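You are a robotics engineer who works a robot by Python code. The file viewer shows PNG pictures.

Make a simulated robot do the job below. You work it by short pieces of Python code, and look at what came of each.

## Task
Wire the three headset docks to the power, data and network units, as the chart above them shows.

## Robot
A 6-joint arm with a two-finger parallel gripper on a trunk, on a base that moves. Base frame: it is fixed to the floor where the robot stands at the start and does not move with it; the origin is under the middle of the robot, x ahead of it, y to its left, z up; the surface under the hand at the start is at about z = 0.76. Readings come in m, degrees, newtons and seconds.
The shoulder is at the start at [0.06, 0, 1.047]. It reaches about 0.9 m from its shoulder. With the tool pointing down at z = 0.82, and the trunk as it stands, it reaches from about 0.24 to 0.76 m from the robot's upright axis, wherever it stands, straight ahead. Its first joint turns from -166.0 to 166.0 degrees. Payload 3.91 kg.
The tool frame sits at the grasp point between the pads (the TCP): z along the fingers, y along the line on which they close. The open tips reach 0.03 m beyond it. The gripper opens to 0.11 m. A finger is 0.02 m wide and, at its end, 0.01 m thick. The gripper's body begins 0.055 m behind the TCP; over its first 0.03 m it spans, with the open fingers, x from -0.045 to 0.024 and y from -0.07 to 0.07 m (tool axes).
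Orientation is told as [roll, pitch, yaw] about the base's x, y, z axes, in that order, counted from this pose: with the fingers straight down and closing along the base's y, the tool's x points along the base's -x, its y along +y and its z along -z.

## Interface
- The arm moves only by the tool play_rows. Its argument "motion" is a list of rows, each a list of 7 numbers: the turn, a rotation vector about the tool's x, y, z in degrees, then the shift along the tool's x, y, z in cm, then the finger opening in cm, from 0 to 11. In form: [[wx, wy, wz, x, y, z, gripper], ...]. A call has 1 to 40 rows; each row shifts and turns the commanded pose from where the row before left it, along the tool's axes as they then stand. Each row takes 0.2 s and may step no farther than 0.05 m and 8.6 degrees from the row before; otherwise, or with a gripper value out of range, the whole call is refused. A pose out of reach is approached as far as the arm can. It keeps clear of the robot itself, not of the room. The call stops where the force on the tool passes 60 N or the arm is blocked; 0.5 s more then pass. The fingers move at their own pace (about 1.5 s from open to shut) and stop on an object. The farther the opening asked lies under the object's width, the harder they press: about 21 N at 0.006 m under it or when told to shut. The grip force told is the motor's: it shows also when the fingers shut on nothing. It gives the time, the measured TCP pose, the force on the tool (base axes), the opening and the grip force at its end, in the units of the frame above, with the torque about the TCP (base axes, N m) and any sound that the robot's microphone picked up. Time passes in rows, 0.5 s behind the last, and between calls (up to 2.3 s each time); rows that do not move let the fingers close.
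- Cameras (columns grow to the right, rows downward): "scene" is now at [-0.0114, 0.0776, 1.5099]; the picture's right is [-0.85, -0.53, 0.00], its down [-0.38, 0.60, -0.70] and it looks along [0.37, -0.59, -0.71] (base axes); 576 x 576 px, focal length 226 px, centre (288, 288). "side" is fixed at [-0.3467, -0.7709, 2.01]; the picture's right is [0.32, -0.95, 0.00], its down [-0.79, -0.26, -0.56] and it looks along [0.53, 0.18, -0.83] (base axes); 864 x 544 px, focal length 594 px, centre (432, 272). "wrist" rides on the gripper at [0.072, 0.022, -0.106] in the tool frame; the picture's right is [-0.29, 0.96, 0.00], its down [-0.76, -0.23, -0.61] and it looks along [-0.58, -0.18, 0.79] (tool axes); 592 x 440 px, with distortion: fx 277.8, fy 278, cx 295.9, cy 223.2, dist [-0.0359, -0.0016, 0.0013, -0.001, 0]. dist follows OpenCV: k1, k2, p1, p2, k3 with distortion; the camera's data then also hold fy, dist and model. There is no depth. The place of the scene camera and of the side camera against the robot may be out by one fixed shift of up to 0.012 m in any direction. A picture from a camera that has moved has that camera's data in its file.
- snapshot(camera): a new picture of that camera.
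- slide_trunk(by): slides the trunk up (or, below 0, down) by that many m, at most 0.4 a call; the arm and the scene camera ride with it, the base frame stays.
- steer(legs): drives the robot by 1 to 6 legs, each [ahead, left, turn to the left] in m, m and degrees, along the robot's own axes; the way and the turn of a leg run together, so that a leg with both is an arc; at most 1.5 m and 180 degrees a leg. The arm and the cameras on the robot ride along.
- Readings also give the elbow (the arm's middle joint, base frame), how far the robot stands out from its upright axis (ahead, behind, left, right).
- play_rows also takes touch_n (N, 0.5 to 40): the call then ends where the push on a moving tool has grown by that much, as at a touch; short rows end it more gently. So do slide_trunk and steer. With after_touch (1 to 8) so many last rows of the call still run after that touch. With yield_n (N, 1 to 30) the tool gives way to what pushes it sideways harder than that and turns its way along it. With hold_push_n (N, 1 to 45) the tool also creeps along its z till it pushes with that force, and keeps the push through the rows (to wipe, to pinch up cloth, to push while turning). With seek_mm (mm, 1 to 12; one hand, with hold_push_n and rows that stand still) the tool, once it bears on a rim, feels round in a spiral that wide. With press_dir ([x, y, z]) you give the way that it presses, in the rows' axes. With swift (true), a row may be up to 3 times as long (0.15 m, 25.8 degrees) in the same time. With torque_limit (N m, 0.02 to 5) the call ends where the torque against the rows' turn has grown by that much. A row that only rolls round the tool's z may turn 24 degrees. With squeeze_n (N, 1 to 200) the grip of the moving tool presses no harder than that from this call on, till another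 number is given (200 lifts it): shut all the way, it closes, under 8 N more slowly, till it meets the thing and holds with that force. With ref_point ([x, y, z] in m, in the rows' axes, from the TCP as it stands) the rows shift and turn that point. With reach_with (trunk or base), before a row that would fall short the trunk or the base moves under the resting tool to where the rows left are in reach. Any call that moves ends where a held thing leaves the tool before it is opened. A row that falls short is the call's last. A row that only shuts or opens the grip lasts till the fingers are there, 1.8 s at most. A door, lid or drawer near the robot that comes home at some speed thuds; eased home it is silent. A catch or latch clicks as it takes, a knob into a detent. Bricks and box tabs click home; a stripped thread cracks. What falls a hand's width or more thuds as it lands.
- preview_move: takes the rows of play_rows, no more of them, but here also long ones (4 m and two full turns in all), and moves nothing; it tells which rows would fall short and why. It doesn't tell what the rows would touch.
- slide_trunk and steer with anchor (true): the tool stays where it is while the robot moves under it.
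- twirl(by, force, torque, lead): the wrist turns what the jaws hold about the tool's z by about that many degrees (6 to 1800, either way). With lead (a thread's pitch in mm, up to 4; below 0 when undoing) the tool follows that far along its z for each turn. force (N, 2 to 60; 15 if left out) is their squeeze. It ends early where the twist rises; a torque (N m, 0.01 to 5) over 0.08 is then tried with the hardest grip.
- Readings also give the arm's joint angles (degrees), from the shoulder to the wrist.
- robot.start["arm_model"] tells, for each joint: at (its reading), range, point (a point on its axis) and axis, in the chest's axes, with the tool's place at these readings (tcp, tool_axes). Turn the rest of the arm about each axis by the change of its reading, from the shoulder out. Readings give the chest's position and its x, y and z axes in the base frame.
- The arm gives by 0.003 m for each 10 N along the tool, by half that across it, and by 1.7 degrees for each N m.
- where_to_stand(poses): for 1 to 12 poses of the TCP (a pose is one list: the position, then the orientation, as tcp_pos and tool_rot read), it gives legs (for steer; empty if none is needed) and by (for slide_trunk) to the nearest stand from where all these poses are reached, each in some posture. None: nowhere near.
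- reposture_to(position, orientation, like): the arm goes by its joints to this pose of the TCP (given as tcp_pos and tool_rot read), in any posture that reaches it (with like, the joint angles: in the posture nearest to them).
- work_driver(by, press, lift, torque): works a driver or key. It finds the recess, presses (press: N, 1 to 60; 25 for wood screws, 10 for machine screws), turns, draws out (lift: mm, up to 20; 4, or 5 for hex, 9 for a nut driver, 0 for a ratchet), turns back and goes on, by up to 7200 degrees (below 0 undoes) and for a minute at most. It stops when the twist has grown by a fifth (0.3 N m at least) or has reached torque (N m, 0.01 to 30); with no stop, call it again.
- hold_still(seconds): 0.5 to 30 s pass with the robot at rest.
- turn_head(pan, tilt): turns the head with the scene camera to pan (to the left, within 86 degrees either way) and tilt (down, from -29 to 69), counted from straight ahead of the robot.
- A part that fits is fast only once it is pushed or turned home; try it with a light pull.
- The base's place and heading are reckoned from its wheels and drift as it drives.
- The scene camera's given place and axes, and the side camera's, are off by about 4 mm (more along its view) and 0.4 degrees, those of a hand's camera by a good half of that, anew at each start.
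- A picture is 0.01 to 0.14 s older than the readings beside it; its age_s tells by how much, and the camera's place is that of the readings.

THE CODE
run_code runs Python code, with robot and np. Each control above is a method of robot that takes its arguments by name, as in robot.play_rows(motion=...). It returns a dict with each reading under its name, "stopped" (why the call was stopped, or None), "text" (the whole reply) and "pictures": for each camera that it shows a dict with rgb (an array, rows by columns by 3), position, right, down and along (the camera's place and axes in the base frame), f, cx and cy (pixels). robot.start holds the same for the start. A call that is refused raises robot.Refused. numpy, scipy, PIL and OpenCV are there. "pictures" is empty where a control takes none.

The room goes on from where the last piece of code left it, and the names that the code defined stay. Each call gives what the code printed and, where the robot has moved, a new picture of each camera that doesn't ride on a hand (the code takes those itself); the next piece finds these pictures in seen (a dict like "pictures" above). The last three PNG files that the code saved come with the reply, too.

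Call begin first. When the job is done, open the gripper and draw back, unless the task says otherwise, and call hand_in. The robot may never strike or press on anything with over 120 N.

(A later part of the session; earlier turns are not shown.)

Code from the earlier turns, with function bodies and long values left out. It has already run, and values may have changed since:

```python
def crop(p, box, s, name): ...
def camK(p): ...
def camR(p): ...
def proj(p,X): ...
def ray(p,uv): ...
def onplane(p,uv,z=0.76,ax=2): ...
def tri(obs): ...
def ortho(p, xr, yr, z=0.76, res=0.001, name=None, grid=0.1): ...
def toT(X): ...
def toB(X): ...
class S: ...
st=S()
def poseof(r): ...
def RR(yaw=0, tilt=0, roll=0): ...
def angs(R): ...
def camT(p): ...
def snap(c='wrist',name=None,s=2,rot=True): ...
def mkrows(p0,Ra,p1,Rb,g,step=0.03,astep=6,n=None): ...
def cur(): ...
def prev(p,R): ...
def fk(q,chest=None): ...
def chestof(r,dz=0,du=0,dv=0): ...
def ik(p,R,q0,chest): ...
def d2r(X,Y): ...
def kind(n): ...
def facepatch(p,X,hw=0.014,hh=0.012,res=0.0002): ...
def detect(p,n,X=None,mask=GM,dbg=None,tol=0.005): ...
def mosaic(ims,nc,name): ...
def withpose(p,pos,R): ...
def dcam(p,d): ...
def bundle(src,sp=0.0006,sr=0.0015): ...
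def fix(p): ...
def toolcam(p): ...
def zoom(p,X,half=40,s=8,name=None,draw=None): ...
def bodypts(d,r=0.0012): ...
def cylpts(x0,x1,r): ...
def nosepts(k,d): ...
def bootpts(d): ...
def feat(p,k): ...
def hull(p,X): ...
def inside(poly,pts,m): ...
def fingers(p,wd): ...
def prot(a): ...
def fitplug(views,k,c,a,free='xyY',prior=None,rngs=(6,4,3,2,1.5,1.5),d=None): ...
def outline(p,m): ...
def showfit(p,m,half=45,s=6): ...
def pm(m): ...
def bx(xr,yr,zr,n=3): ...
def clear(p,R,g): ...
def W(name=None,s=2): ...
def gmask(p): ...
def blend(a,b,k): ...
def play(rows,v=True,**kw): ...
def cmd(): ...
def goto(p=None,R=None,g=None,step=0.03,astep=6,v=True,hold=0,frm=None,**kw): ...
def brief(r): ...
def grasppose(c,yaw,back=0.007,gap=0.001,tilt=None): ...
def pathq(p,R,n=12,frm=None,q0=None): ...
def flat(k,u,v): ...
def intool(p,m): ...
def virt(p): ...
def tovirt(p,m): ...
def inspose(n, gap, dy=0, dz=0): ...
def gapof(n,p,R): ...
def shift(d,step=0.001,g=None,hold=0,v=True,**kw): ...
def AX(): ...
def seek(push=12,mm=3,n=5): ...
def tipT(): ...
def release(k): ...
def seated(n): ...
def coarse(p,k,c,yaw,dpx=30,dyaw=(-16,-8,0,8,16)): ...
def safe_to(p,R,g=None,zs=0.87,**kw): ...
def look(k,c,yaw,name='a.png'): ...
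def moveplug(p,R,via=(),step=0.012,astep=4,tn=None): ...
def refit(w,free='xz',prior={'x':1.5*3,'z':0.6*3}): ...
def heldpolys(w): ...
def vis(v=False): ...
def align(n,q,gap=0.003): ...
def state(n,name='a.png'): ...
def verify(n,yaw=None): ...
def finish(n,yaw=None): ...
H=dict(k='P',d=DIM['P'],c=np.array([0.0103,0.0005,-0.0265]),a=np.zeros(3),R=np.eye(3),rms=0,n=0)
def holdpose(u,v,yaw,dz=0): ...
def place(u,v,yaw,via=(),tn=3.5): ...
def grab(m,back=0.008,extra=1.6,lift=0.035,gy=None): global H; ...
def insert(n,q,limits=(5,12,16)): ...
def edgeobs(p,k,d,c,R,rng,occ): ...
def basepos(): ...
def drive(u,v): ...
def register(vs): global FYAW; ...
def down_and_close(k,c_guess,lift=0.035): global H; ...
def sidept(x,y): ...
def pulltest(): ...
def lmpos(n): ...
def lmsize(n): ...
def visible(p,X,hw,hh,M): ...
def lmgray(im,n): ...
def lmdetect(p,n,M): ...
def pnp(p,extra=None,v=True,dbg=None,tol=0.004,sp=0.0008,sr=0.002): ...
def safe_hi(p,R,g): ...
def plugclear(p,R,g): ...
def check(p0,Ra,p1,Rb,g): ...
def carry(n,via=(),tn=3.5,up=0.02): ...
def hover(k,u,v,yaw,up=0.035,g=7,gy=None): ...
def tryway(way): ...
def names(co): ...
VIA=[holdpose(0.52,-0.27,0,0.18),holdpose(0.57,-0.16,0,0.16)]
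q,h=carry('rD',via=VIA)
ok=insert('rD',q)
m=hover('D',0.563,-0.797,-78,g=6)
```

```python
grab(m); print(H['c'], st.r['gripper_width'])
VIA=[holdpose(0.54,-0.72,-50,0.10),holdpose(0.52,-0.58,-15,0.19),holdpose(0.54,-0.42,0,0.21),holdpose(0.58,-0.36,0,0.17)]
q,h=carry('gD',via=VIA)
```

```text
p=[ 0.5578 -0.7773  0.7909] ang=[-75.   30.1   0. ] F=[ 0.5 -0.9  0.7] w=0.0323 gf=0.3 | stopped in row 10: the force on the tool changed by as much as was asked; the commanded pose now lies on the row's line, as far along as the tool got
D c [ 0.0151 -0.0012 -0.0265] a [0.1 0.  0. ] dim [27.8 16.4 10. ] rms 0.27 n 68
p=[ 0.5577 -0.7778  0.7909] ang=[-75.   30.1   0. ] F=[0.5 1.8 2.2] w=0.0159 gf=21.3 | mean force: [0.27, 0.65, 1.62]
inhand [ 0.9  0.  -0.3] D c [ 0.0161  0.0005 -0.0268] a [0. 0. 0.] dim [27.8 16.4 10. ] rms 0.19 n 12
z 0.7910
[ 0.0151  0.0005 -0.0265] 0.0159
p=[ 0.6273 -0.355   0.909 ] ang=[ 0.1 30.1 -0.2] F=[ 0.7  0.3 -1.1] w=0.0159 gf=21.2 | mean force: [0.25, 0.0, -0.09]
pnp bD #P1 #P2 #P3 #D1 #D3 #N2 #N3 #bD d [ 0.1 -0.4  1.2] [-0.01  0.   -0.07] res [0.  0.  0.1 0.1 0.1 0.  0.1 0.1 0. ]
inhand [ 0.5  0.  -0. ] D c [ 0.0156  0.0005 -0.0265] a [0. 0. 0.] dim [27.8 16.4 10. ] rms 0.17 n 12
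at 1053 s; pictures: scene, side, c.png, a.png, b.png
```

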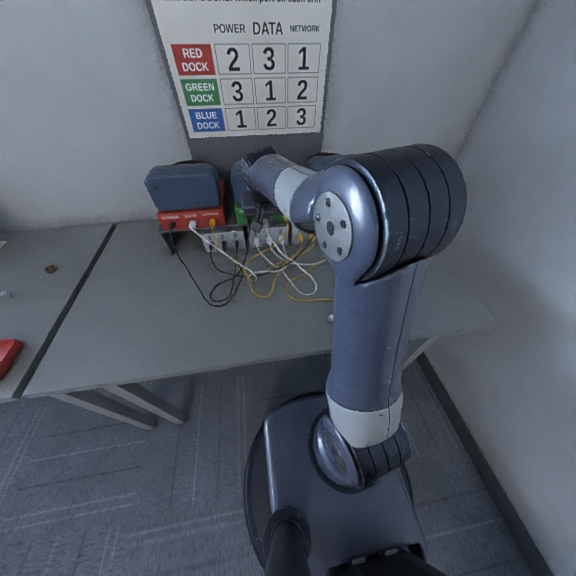

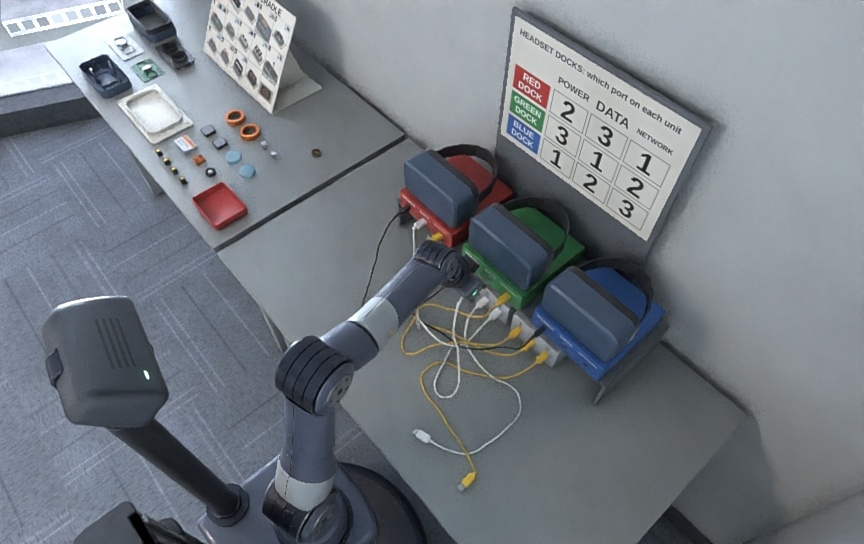

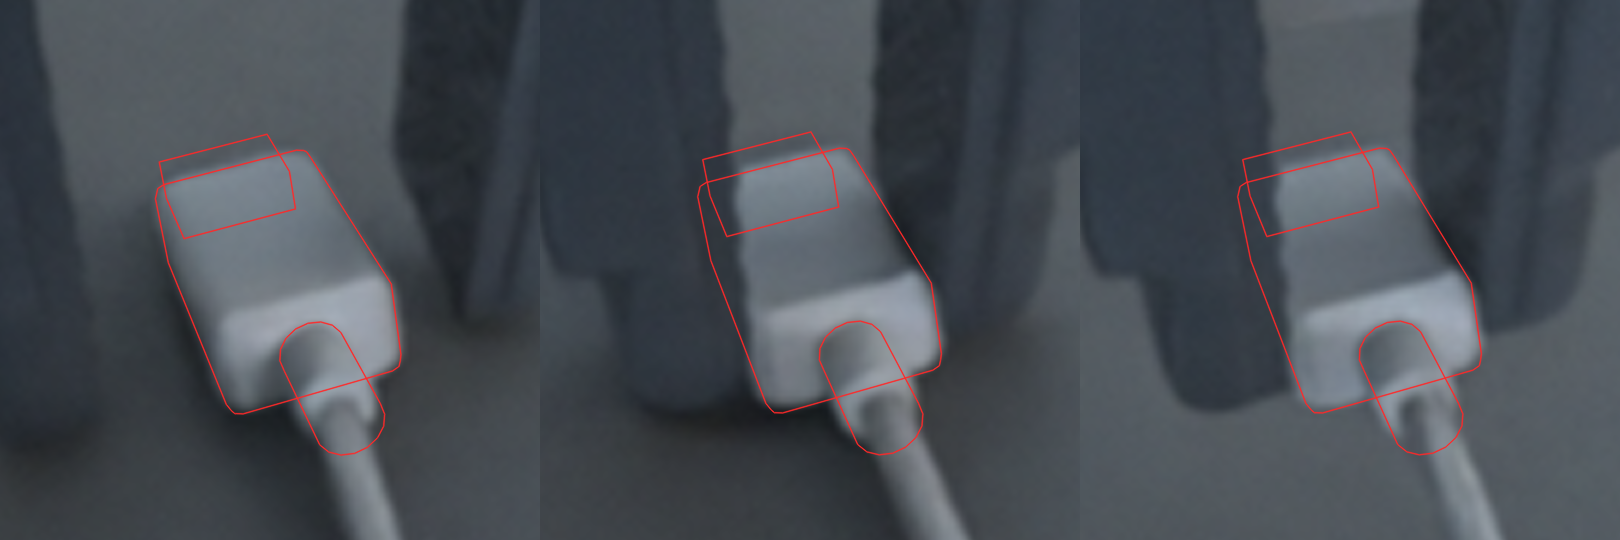

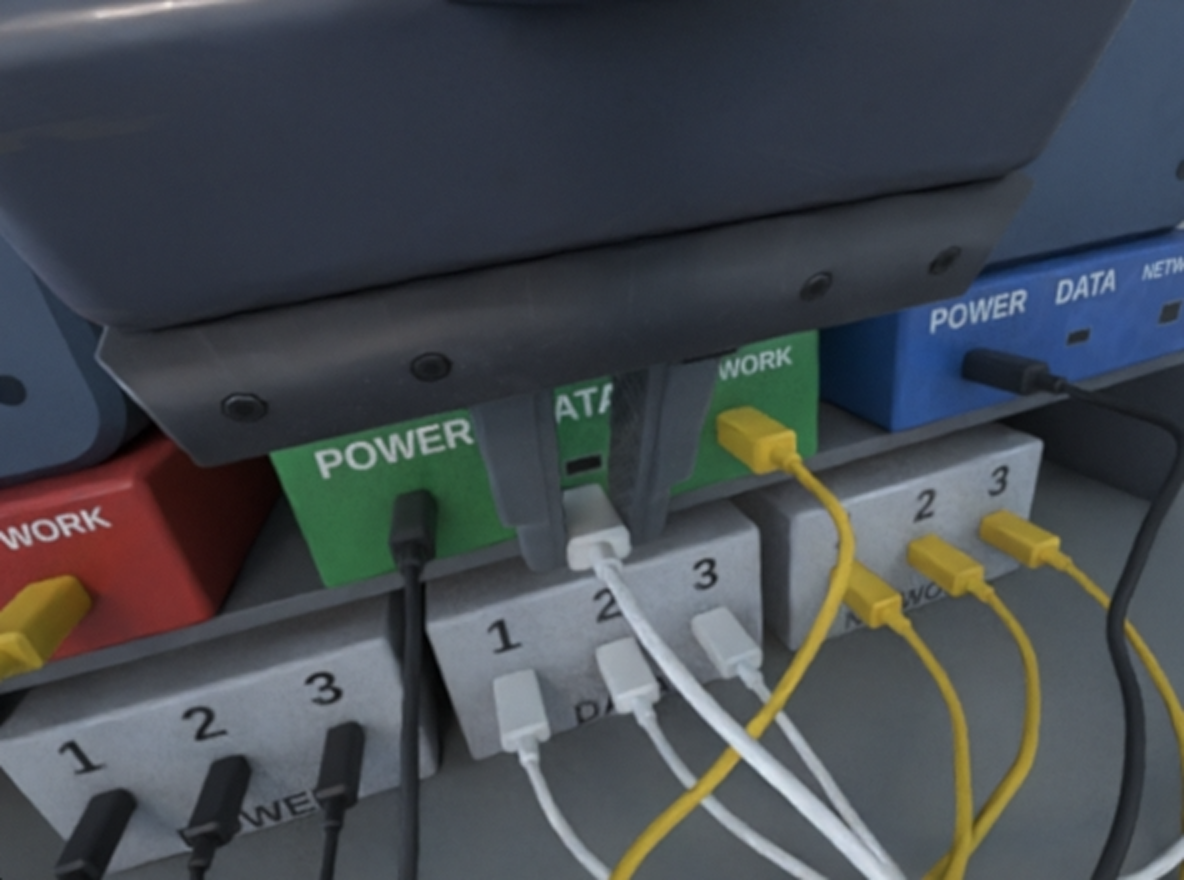

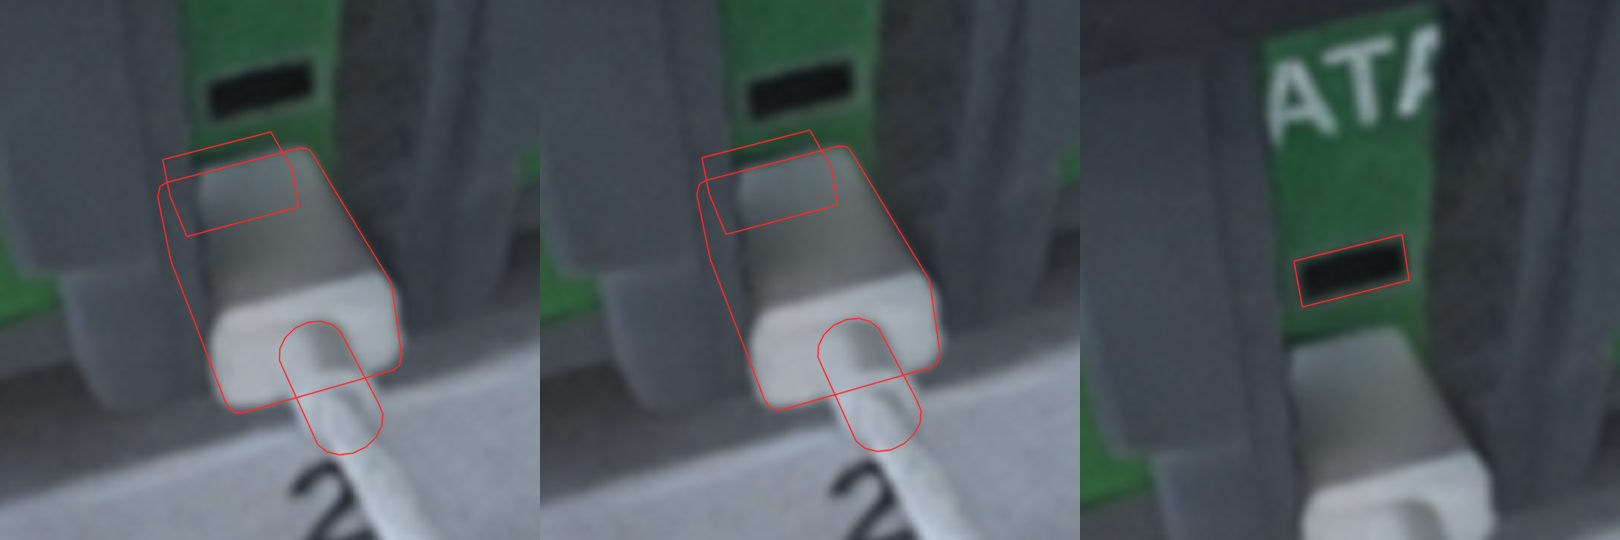

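```python
ok=insert('gD',q); print(ok)
if ok: finish('gD')
```

```text
align [-3.2 -0.8 -1. ] [ 0.3 29.7  0.2] 10
align [-3.5 -0.   0.9] [ 0.3 30.2  0.2] 10
p=[ 0.6452 -0.3644  0.9108] ang=[ 0.3 29.9  0.1] F=[-2.   1.2  1.6] w=0.0159 gf=21.8 | stopped in row 11: the force on the tool changed by as much as was asked; the commanded pose now lies on the row's line, as far along as the tool got
tip in port [ 2.5 -0.2  0.4] [ 0.4 29.9  0.1]
p=[ 0.652  -0.3629  0.9108] ang=[ 0.5 29.5 -0.3] F=[-2.7  1.5  1.5] w=0.0159 gf=20.7 | heard: snap | stopped in row 16: the force on the tool changed by as much as was asked; the commanded pose now lies on the row's line, as far along as the tool got
tip in port [8.9 0.  0.3] [ 0.5 29.5 -0.3]
tip in port [8.9 0.  0.3] [ 0.5 29.5 -0.3]
True
p=[ 0.6518 -0.3628  0.9106] ang=[ 0.3 29.9 -0.3] F=[-2.   1.3  0.8] w=0.0159 gf=21.3 | stopped in row 2: the force on the tool changed by as much as was asked; the commanded pose now lies on the row's line, as far along as the tool got
p=[ 0.6517 -0.3629  0.9105] ang=[ 0.3 30.2 -0.3] F=[2.5 1.6 0.6] w=0.0159 gf=20.5 | stopped in row 6: the force on the tool changed by as much as was asked; the commanded pose now lies on the row's line, as far along as the tool got
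pull: stopped True moved mm [-0.2 -0.  -0.1] F [2.5 1.6 0.6]
p=[ 0.6401 -0.3622  0.9451] ang=[ 0.3 30.1 -0.3] F=[-0.2 -0.5  0.7] w=0.0262 gf=0.1
pnp #D2 #gN d [-0.3 -0.5  0.1] [-0.03  0.02 -0.01] res [0.1 0. ]
gD off seat mm [-0.6  0.   1. ] pitch -0.1 56
at 1070 s; pictures: scene, side, a.png, b.png
```

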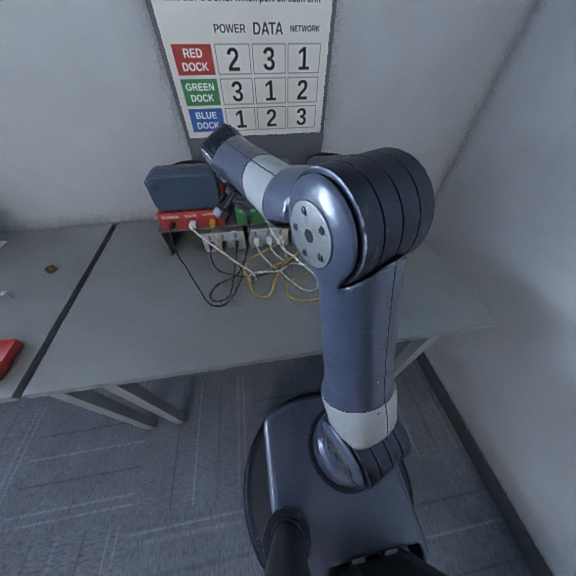

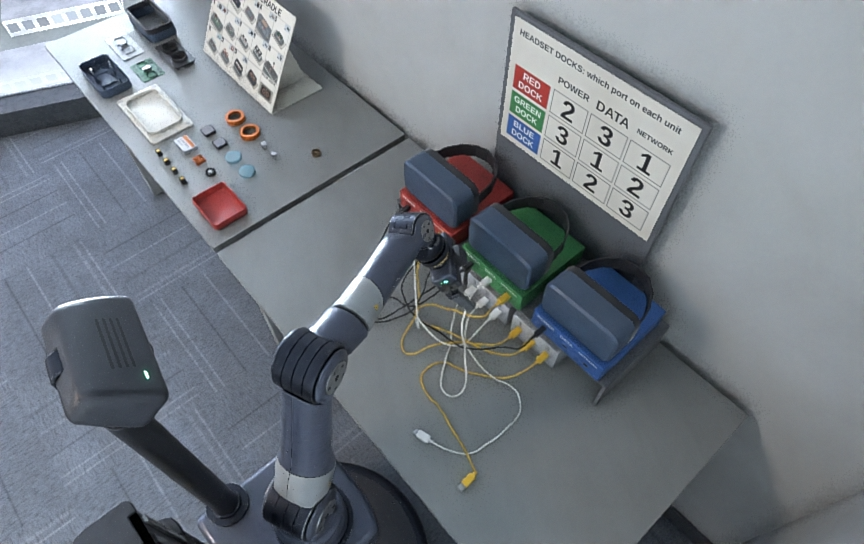

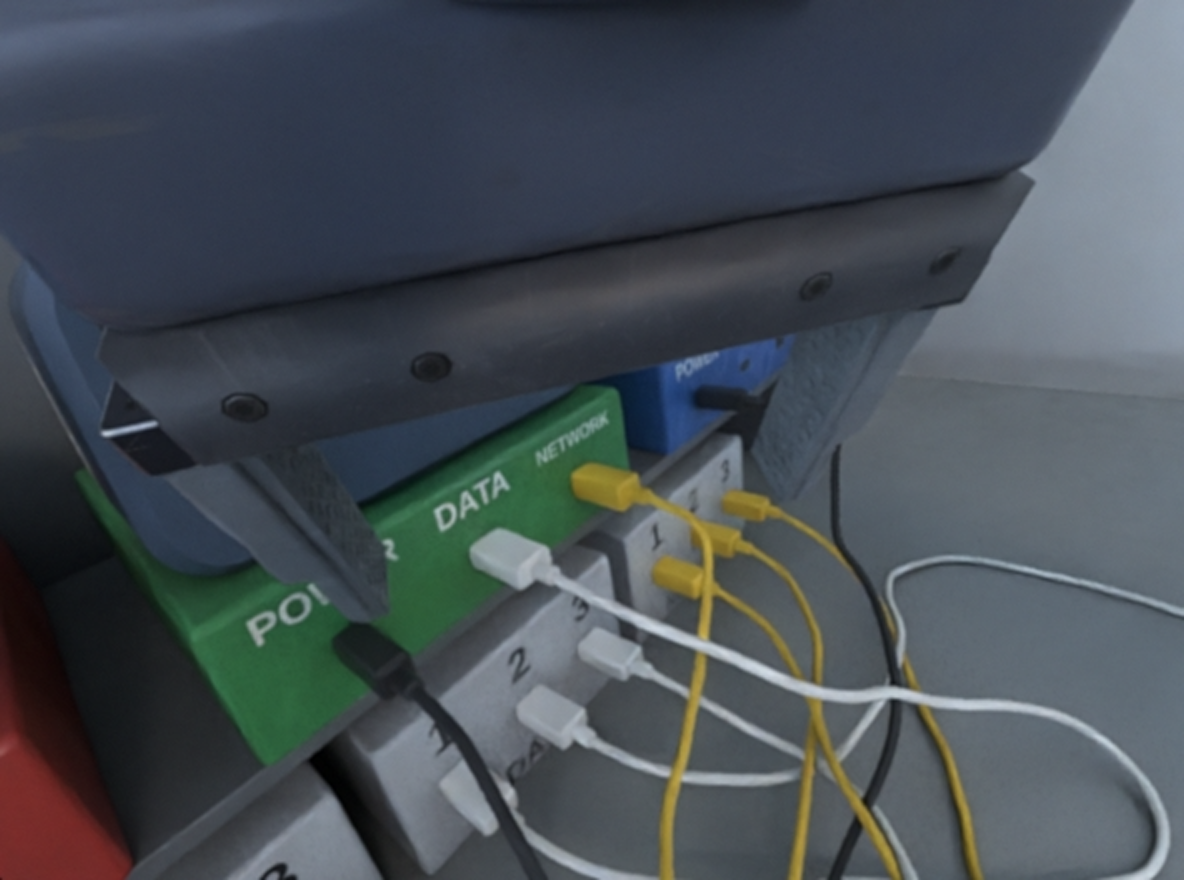

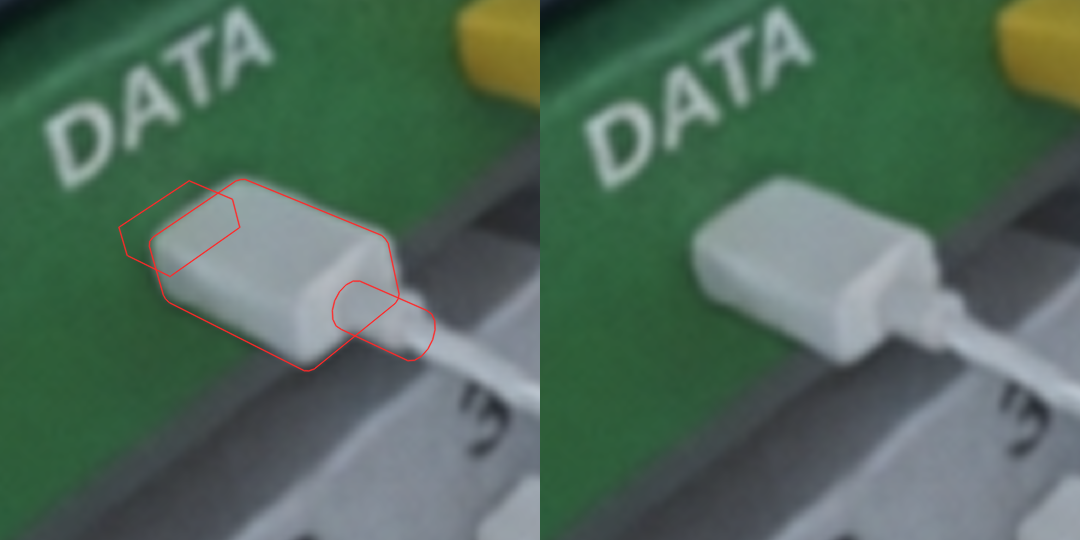

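```python
safe_to([0.47,-0.60,0.97],RR(-70,30),g=7,zs=0.97)
m=hover('N',0.366,-0.640,-175,g=7); print(st.r['joint angles'])
```

```text
N c [ 0.3705 -0.6417  0.7662] a [-175.    0.    0.] dim [28.  14.4 12.4] rms 0.21 n 89
[23.3, 25.8, 0.0, 88.1, -13.0, 93.3, 155.9]
at 1080 s; pictures: scene, side, a.png, b.png
```

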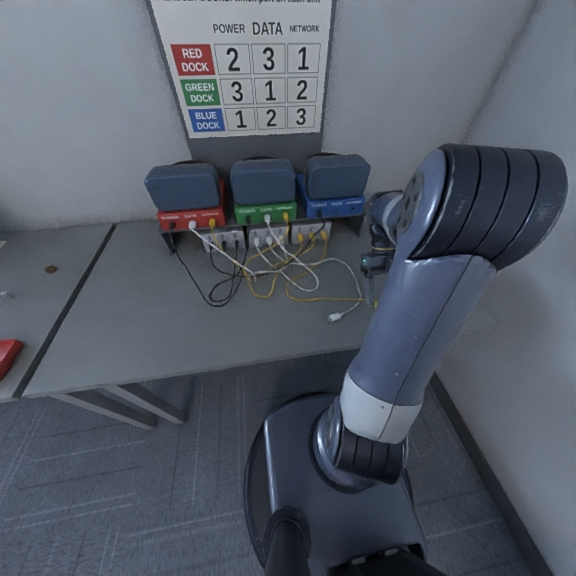

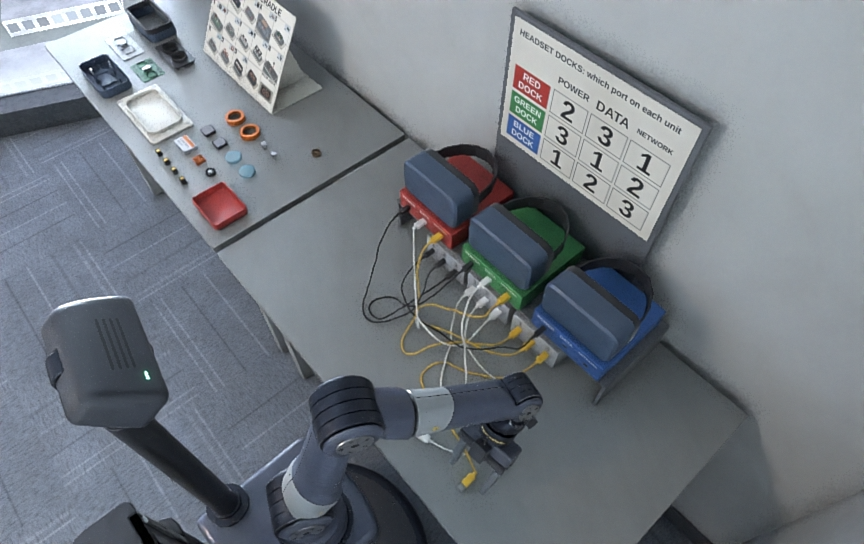

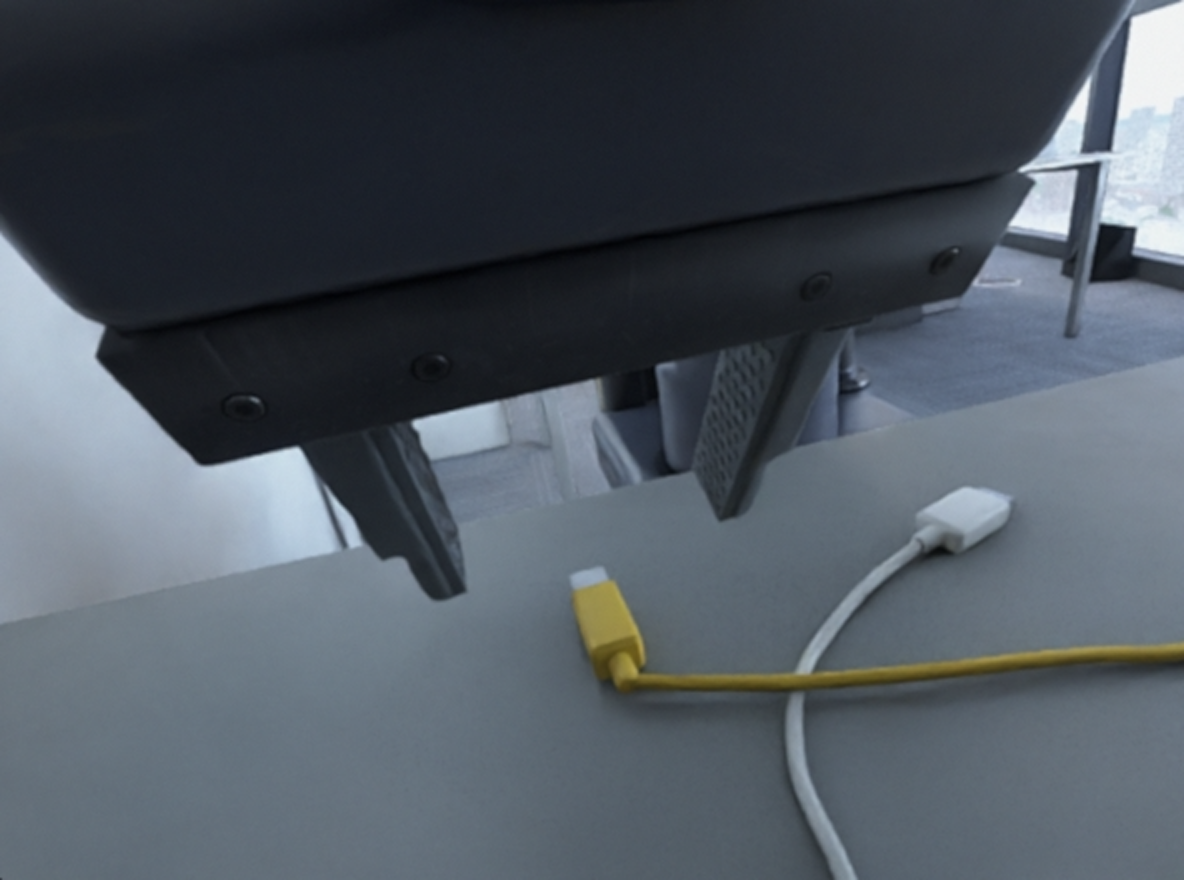

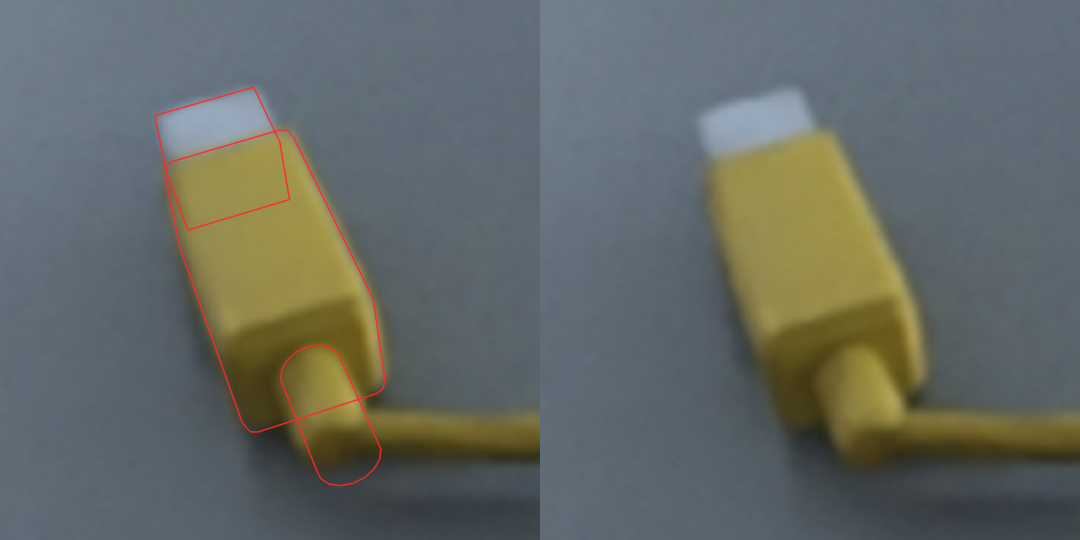

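```python
grab(m,extra=1.4); print(H['c'], st.r['gripper_width'])
VIA=[holdpose(0.39,-0.66,-130,0.06),holdpose(0.46,-0.67,-70,0.13),holdpose(0.56,-0.65,-10,0.15)]
q,h=carry('bN',via=VIA)
```

```text
p=[ 0.385  -0.6394  0.7907] ang=[-175.1   30.    -0.2] F=[-1.3 -1.1  1.3] w=0.0286 gf=0.0 | stopped in row 10: the force on the tool changed by as much as was asked; the commanded pose now lies on the row's line, as far along as the tool got
N c [ 0.0164 -0.0001 -0.0253] a [-0.3  0.   0. ] dim [28.  14.4 12.4] rms 0.23 n 86
p=[ 0.3854 -0.6395  0.7907] ang=[-174.6   30.    -0.2] F=[0.5 0.1 1.7] w=0.0140 gf=20.9 | mean force: [0.21, -0.46, 1.08]
inhand [0.2 0.  0.2] N c [ 0.0166  0.0005 -0.0251] a [0. 0. 0.] dim [28.  14.4 12.4] rms 0.15 n 16
z 0.7906
[ 0.0164  0.0005 -0.0253] 0.014
p=[ 0.6276 -0.6378  0.9094] ang=[-0.1 30.  -0.3] F=[-0.1  0.5  0.6] w=0.0140 gf=21.5 | mean force: [0.19, 0.14, -0.13]
pnp bD #N2 #N3 d [-0.3 -0.4  0.3] [0.06 0.01 0.01] res [0.1 0.  0.1]
inhand [-0.7  0.   0.5] N c [ 0.0157  0.0005 -0.0248] a [0. 0. 0.] dim [28.  14.4 12.4] rms 0.24 n 15
at 1103 s; pictures: scene, side, c.png, a.png, b.png
```

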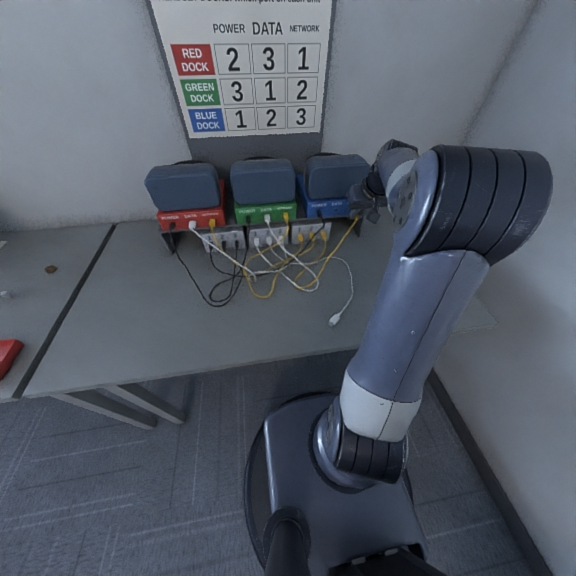

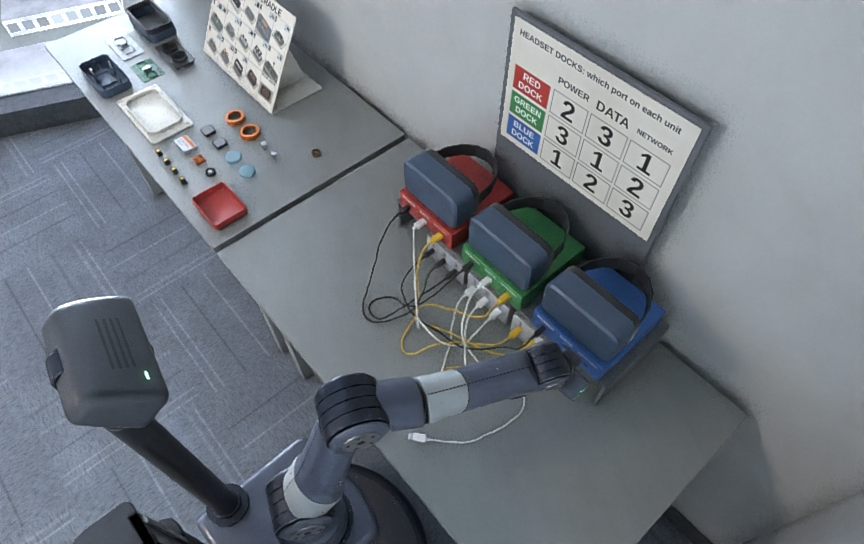

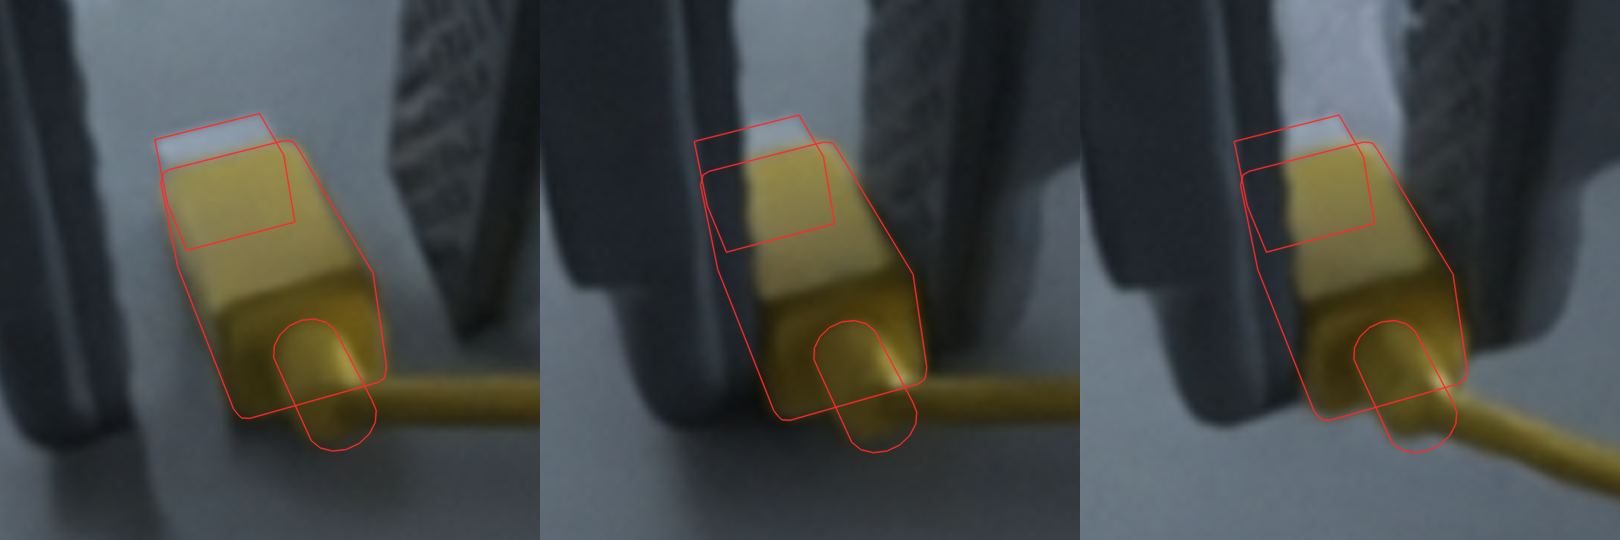

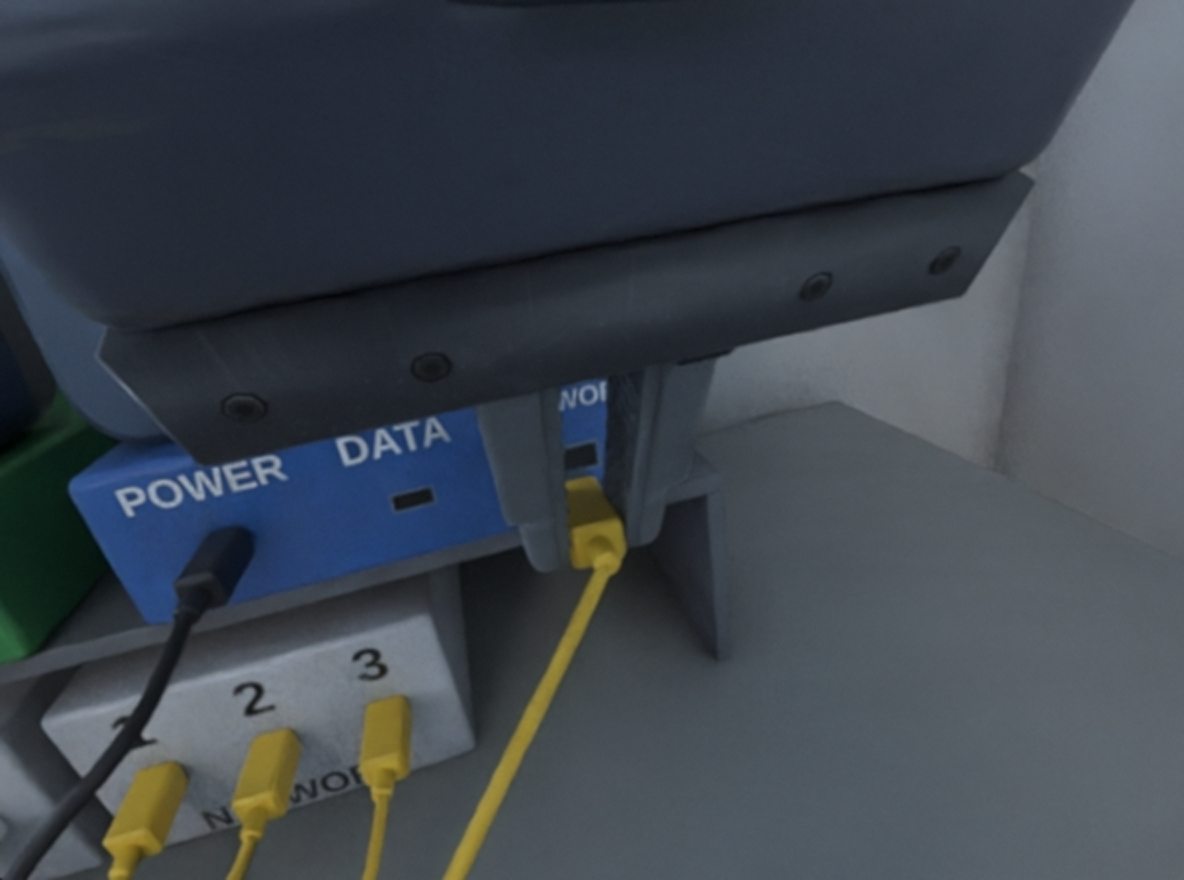

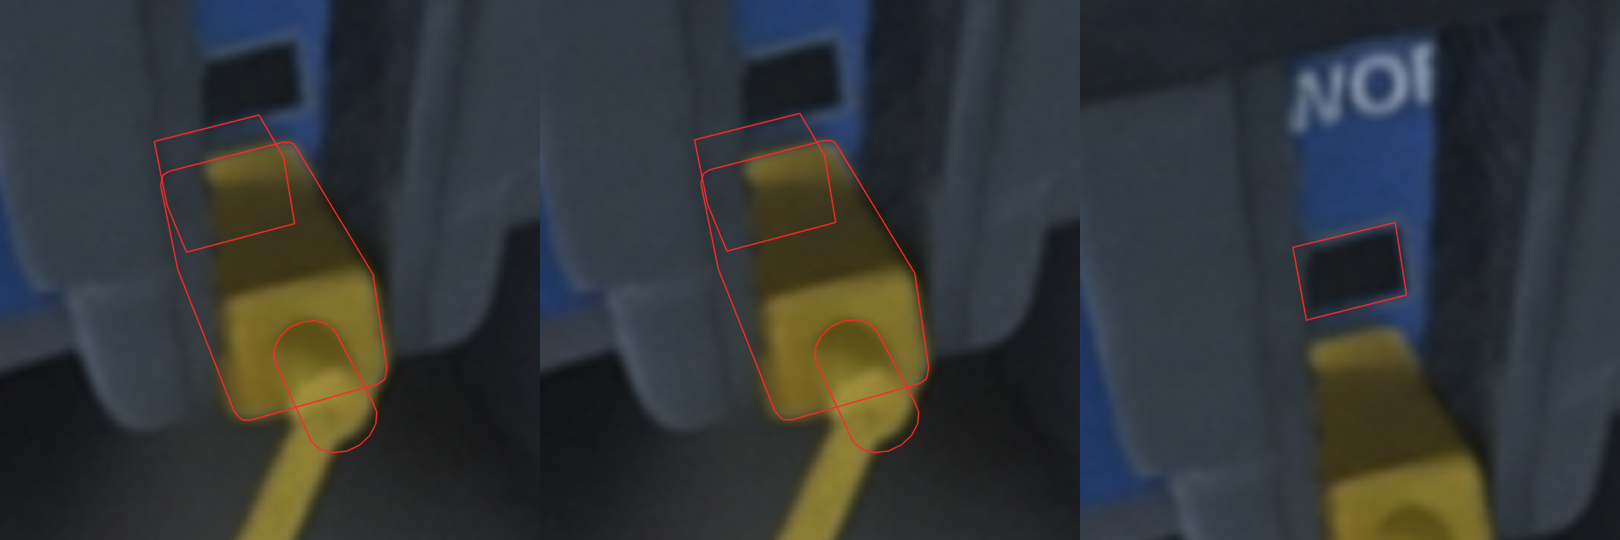

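```python
ok=insert('bN',q); print(ok)
if ok: finish('bN')
```

```text
align [-4.9 -0.3  1.3] [ 0.4 30.   0.4] 4
align [-2.2  0.5 -0.5] [ 0.5 29.9 -0.2] 4
p=[ 0.6484 -0.647   0.9085] ang=[ 0.3 29.6 -0.2] F=[-2.2 -0.7 -1.1] w=0.0140 gf=20.6 | stopped in row 14: the force on the tool changed by as much as was asked; the commanded pose now lies on the row's line, as far along as the tool got
tip in port [ 5.1 -0.1  0.1] [ 0.3 29.7 -0.1]
p=[ 0.6548 -0.6467  0.9092] ang=[ 0.1 29.7 -0.1] F=[-2.2  0.1  0.3] w=0.0140 gf=21.1 | heard: snap | stopped in row 15: the force on the tool changed by as much as was asked; the commanded pose now lies on the row's line, as far along as the tool got
tip in port [11.1 -0.1  0.1] [ 0.1 29.7 -0. ]
tip in port [11.1 -0.1  0.1] [ 0.1 29.7 -0. ]
True
p=[ 0.6547 -0.6467  0.9091] ang=[ 0.1 30.   0. ] F=[-3.1  0.2 -1.7] w=0.0140 gf=20.9 | stopped in row 2: the force on the tool changed by as much as was asked; the commanded pose now lies on the row's line, as far along as the tool got
p=[ 0.6546 -0.6468  0.9089] ang=[ 0.1 30.1 -0.1] F=[ 0.5  0.7 -1.1] w=0.0140 gf=21.2 | stopped in row 4: the force on the tool changed by as much as was asked; the commanded pose now lies on the row's line, as far along as the tool got
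pull: stopped True moved mm [-0.1  0.  -0.1] F [ 0.5  0.7 -1.1]
p=[ 0.6427 -0.6453  0.9436] ang=[ 0.1 30.2 -0.1] F=[ 0.1  1.4 -0.2] w=0.0239 gf=0.0
pnp bD #N3 #bD #bN d [0.2 0.9 0.6] [ 0.04 -0.    0.01] res [0.2 0.2 0.2 0.2]
bN off seat mm [0.3 0.  0.6] pitch -1.1 65
at 1120 s; pictures: scene, side, a.png, b.png
```

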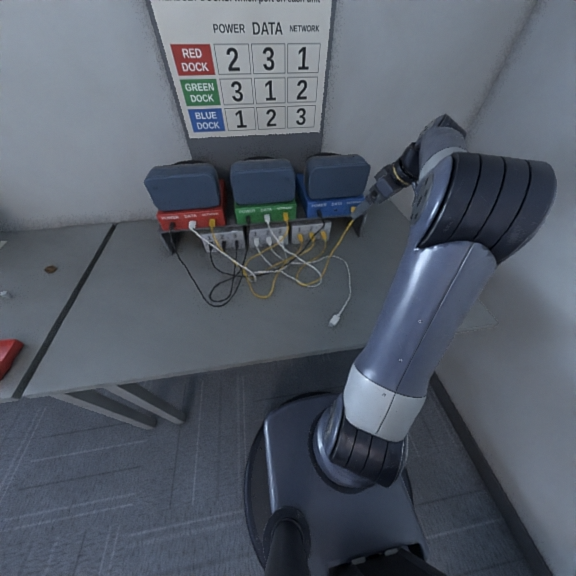

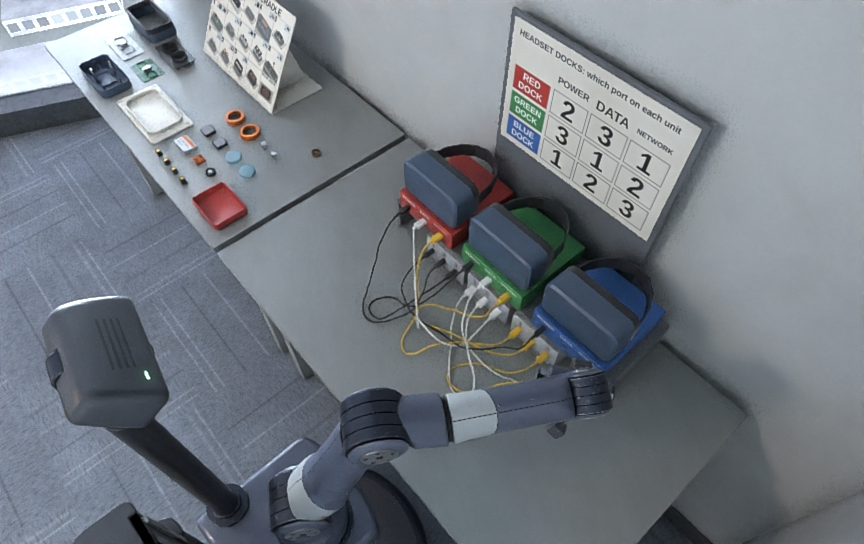

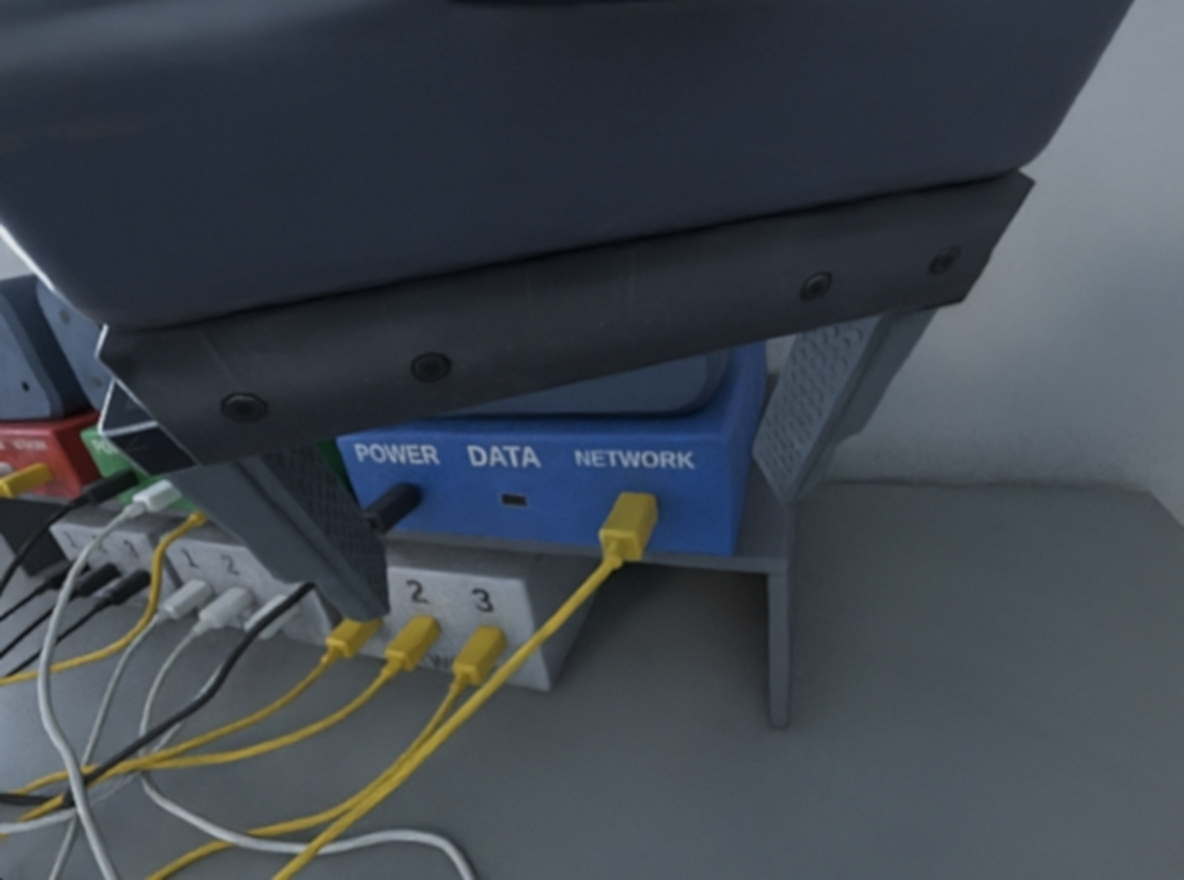

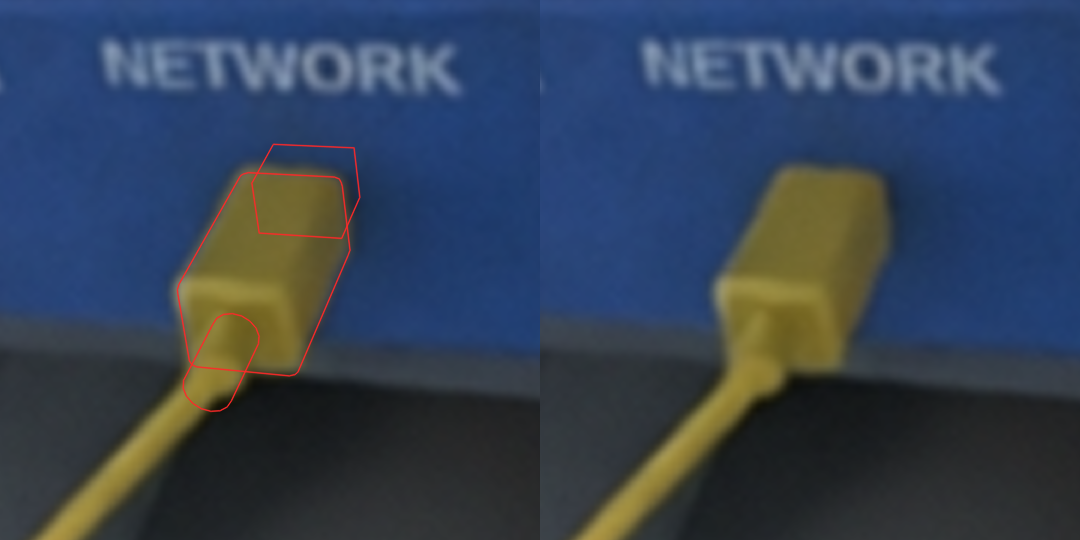

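```python
safe_to([0.47,-0.56,0.97],RR(70,30),g=7,zs=0.97)
s=snap('side'); o=ortho(s,(0.26,0.72),(-0.85,-0.02),z=0.763,res=0.0007,name='c.png',grid=0.05)
m=hover('D',0.352,-0.512,135,g=7); print(st.r['joint angles'])
```

```text
D c [ 0.3477 -0.5083  0.765 ] a [133.6   0.    0. ] dim [27.8 16.4 10. ] rms 0.35 n 64
[21.0, 17.7, 0.0, 99.3, 12.3, 90.5, -157.2]
at 1128 s; pictures: scene, side, c.png, a.png, b.png
```

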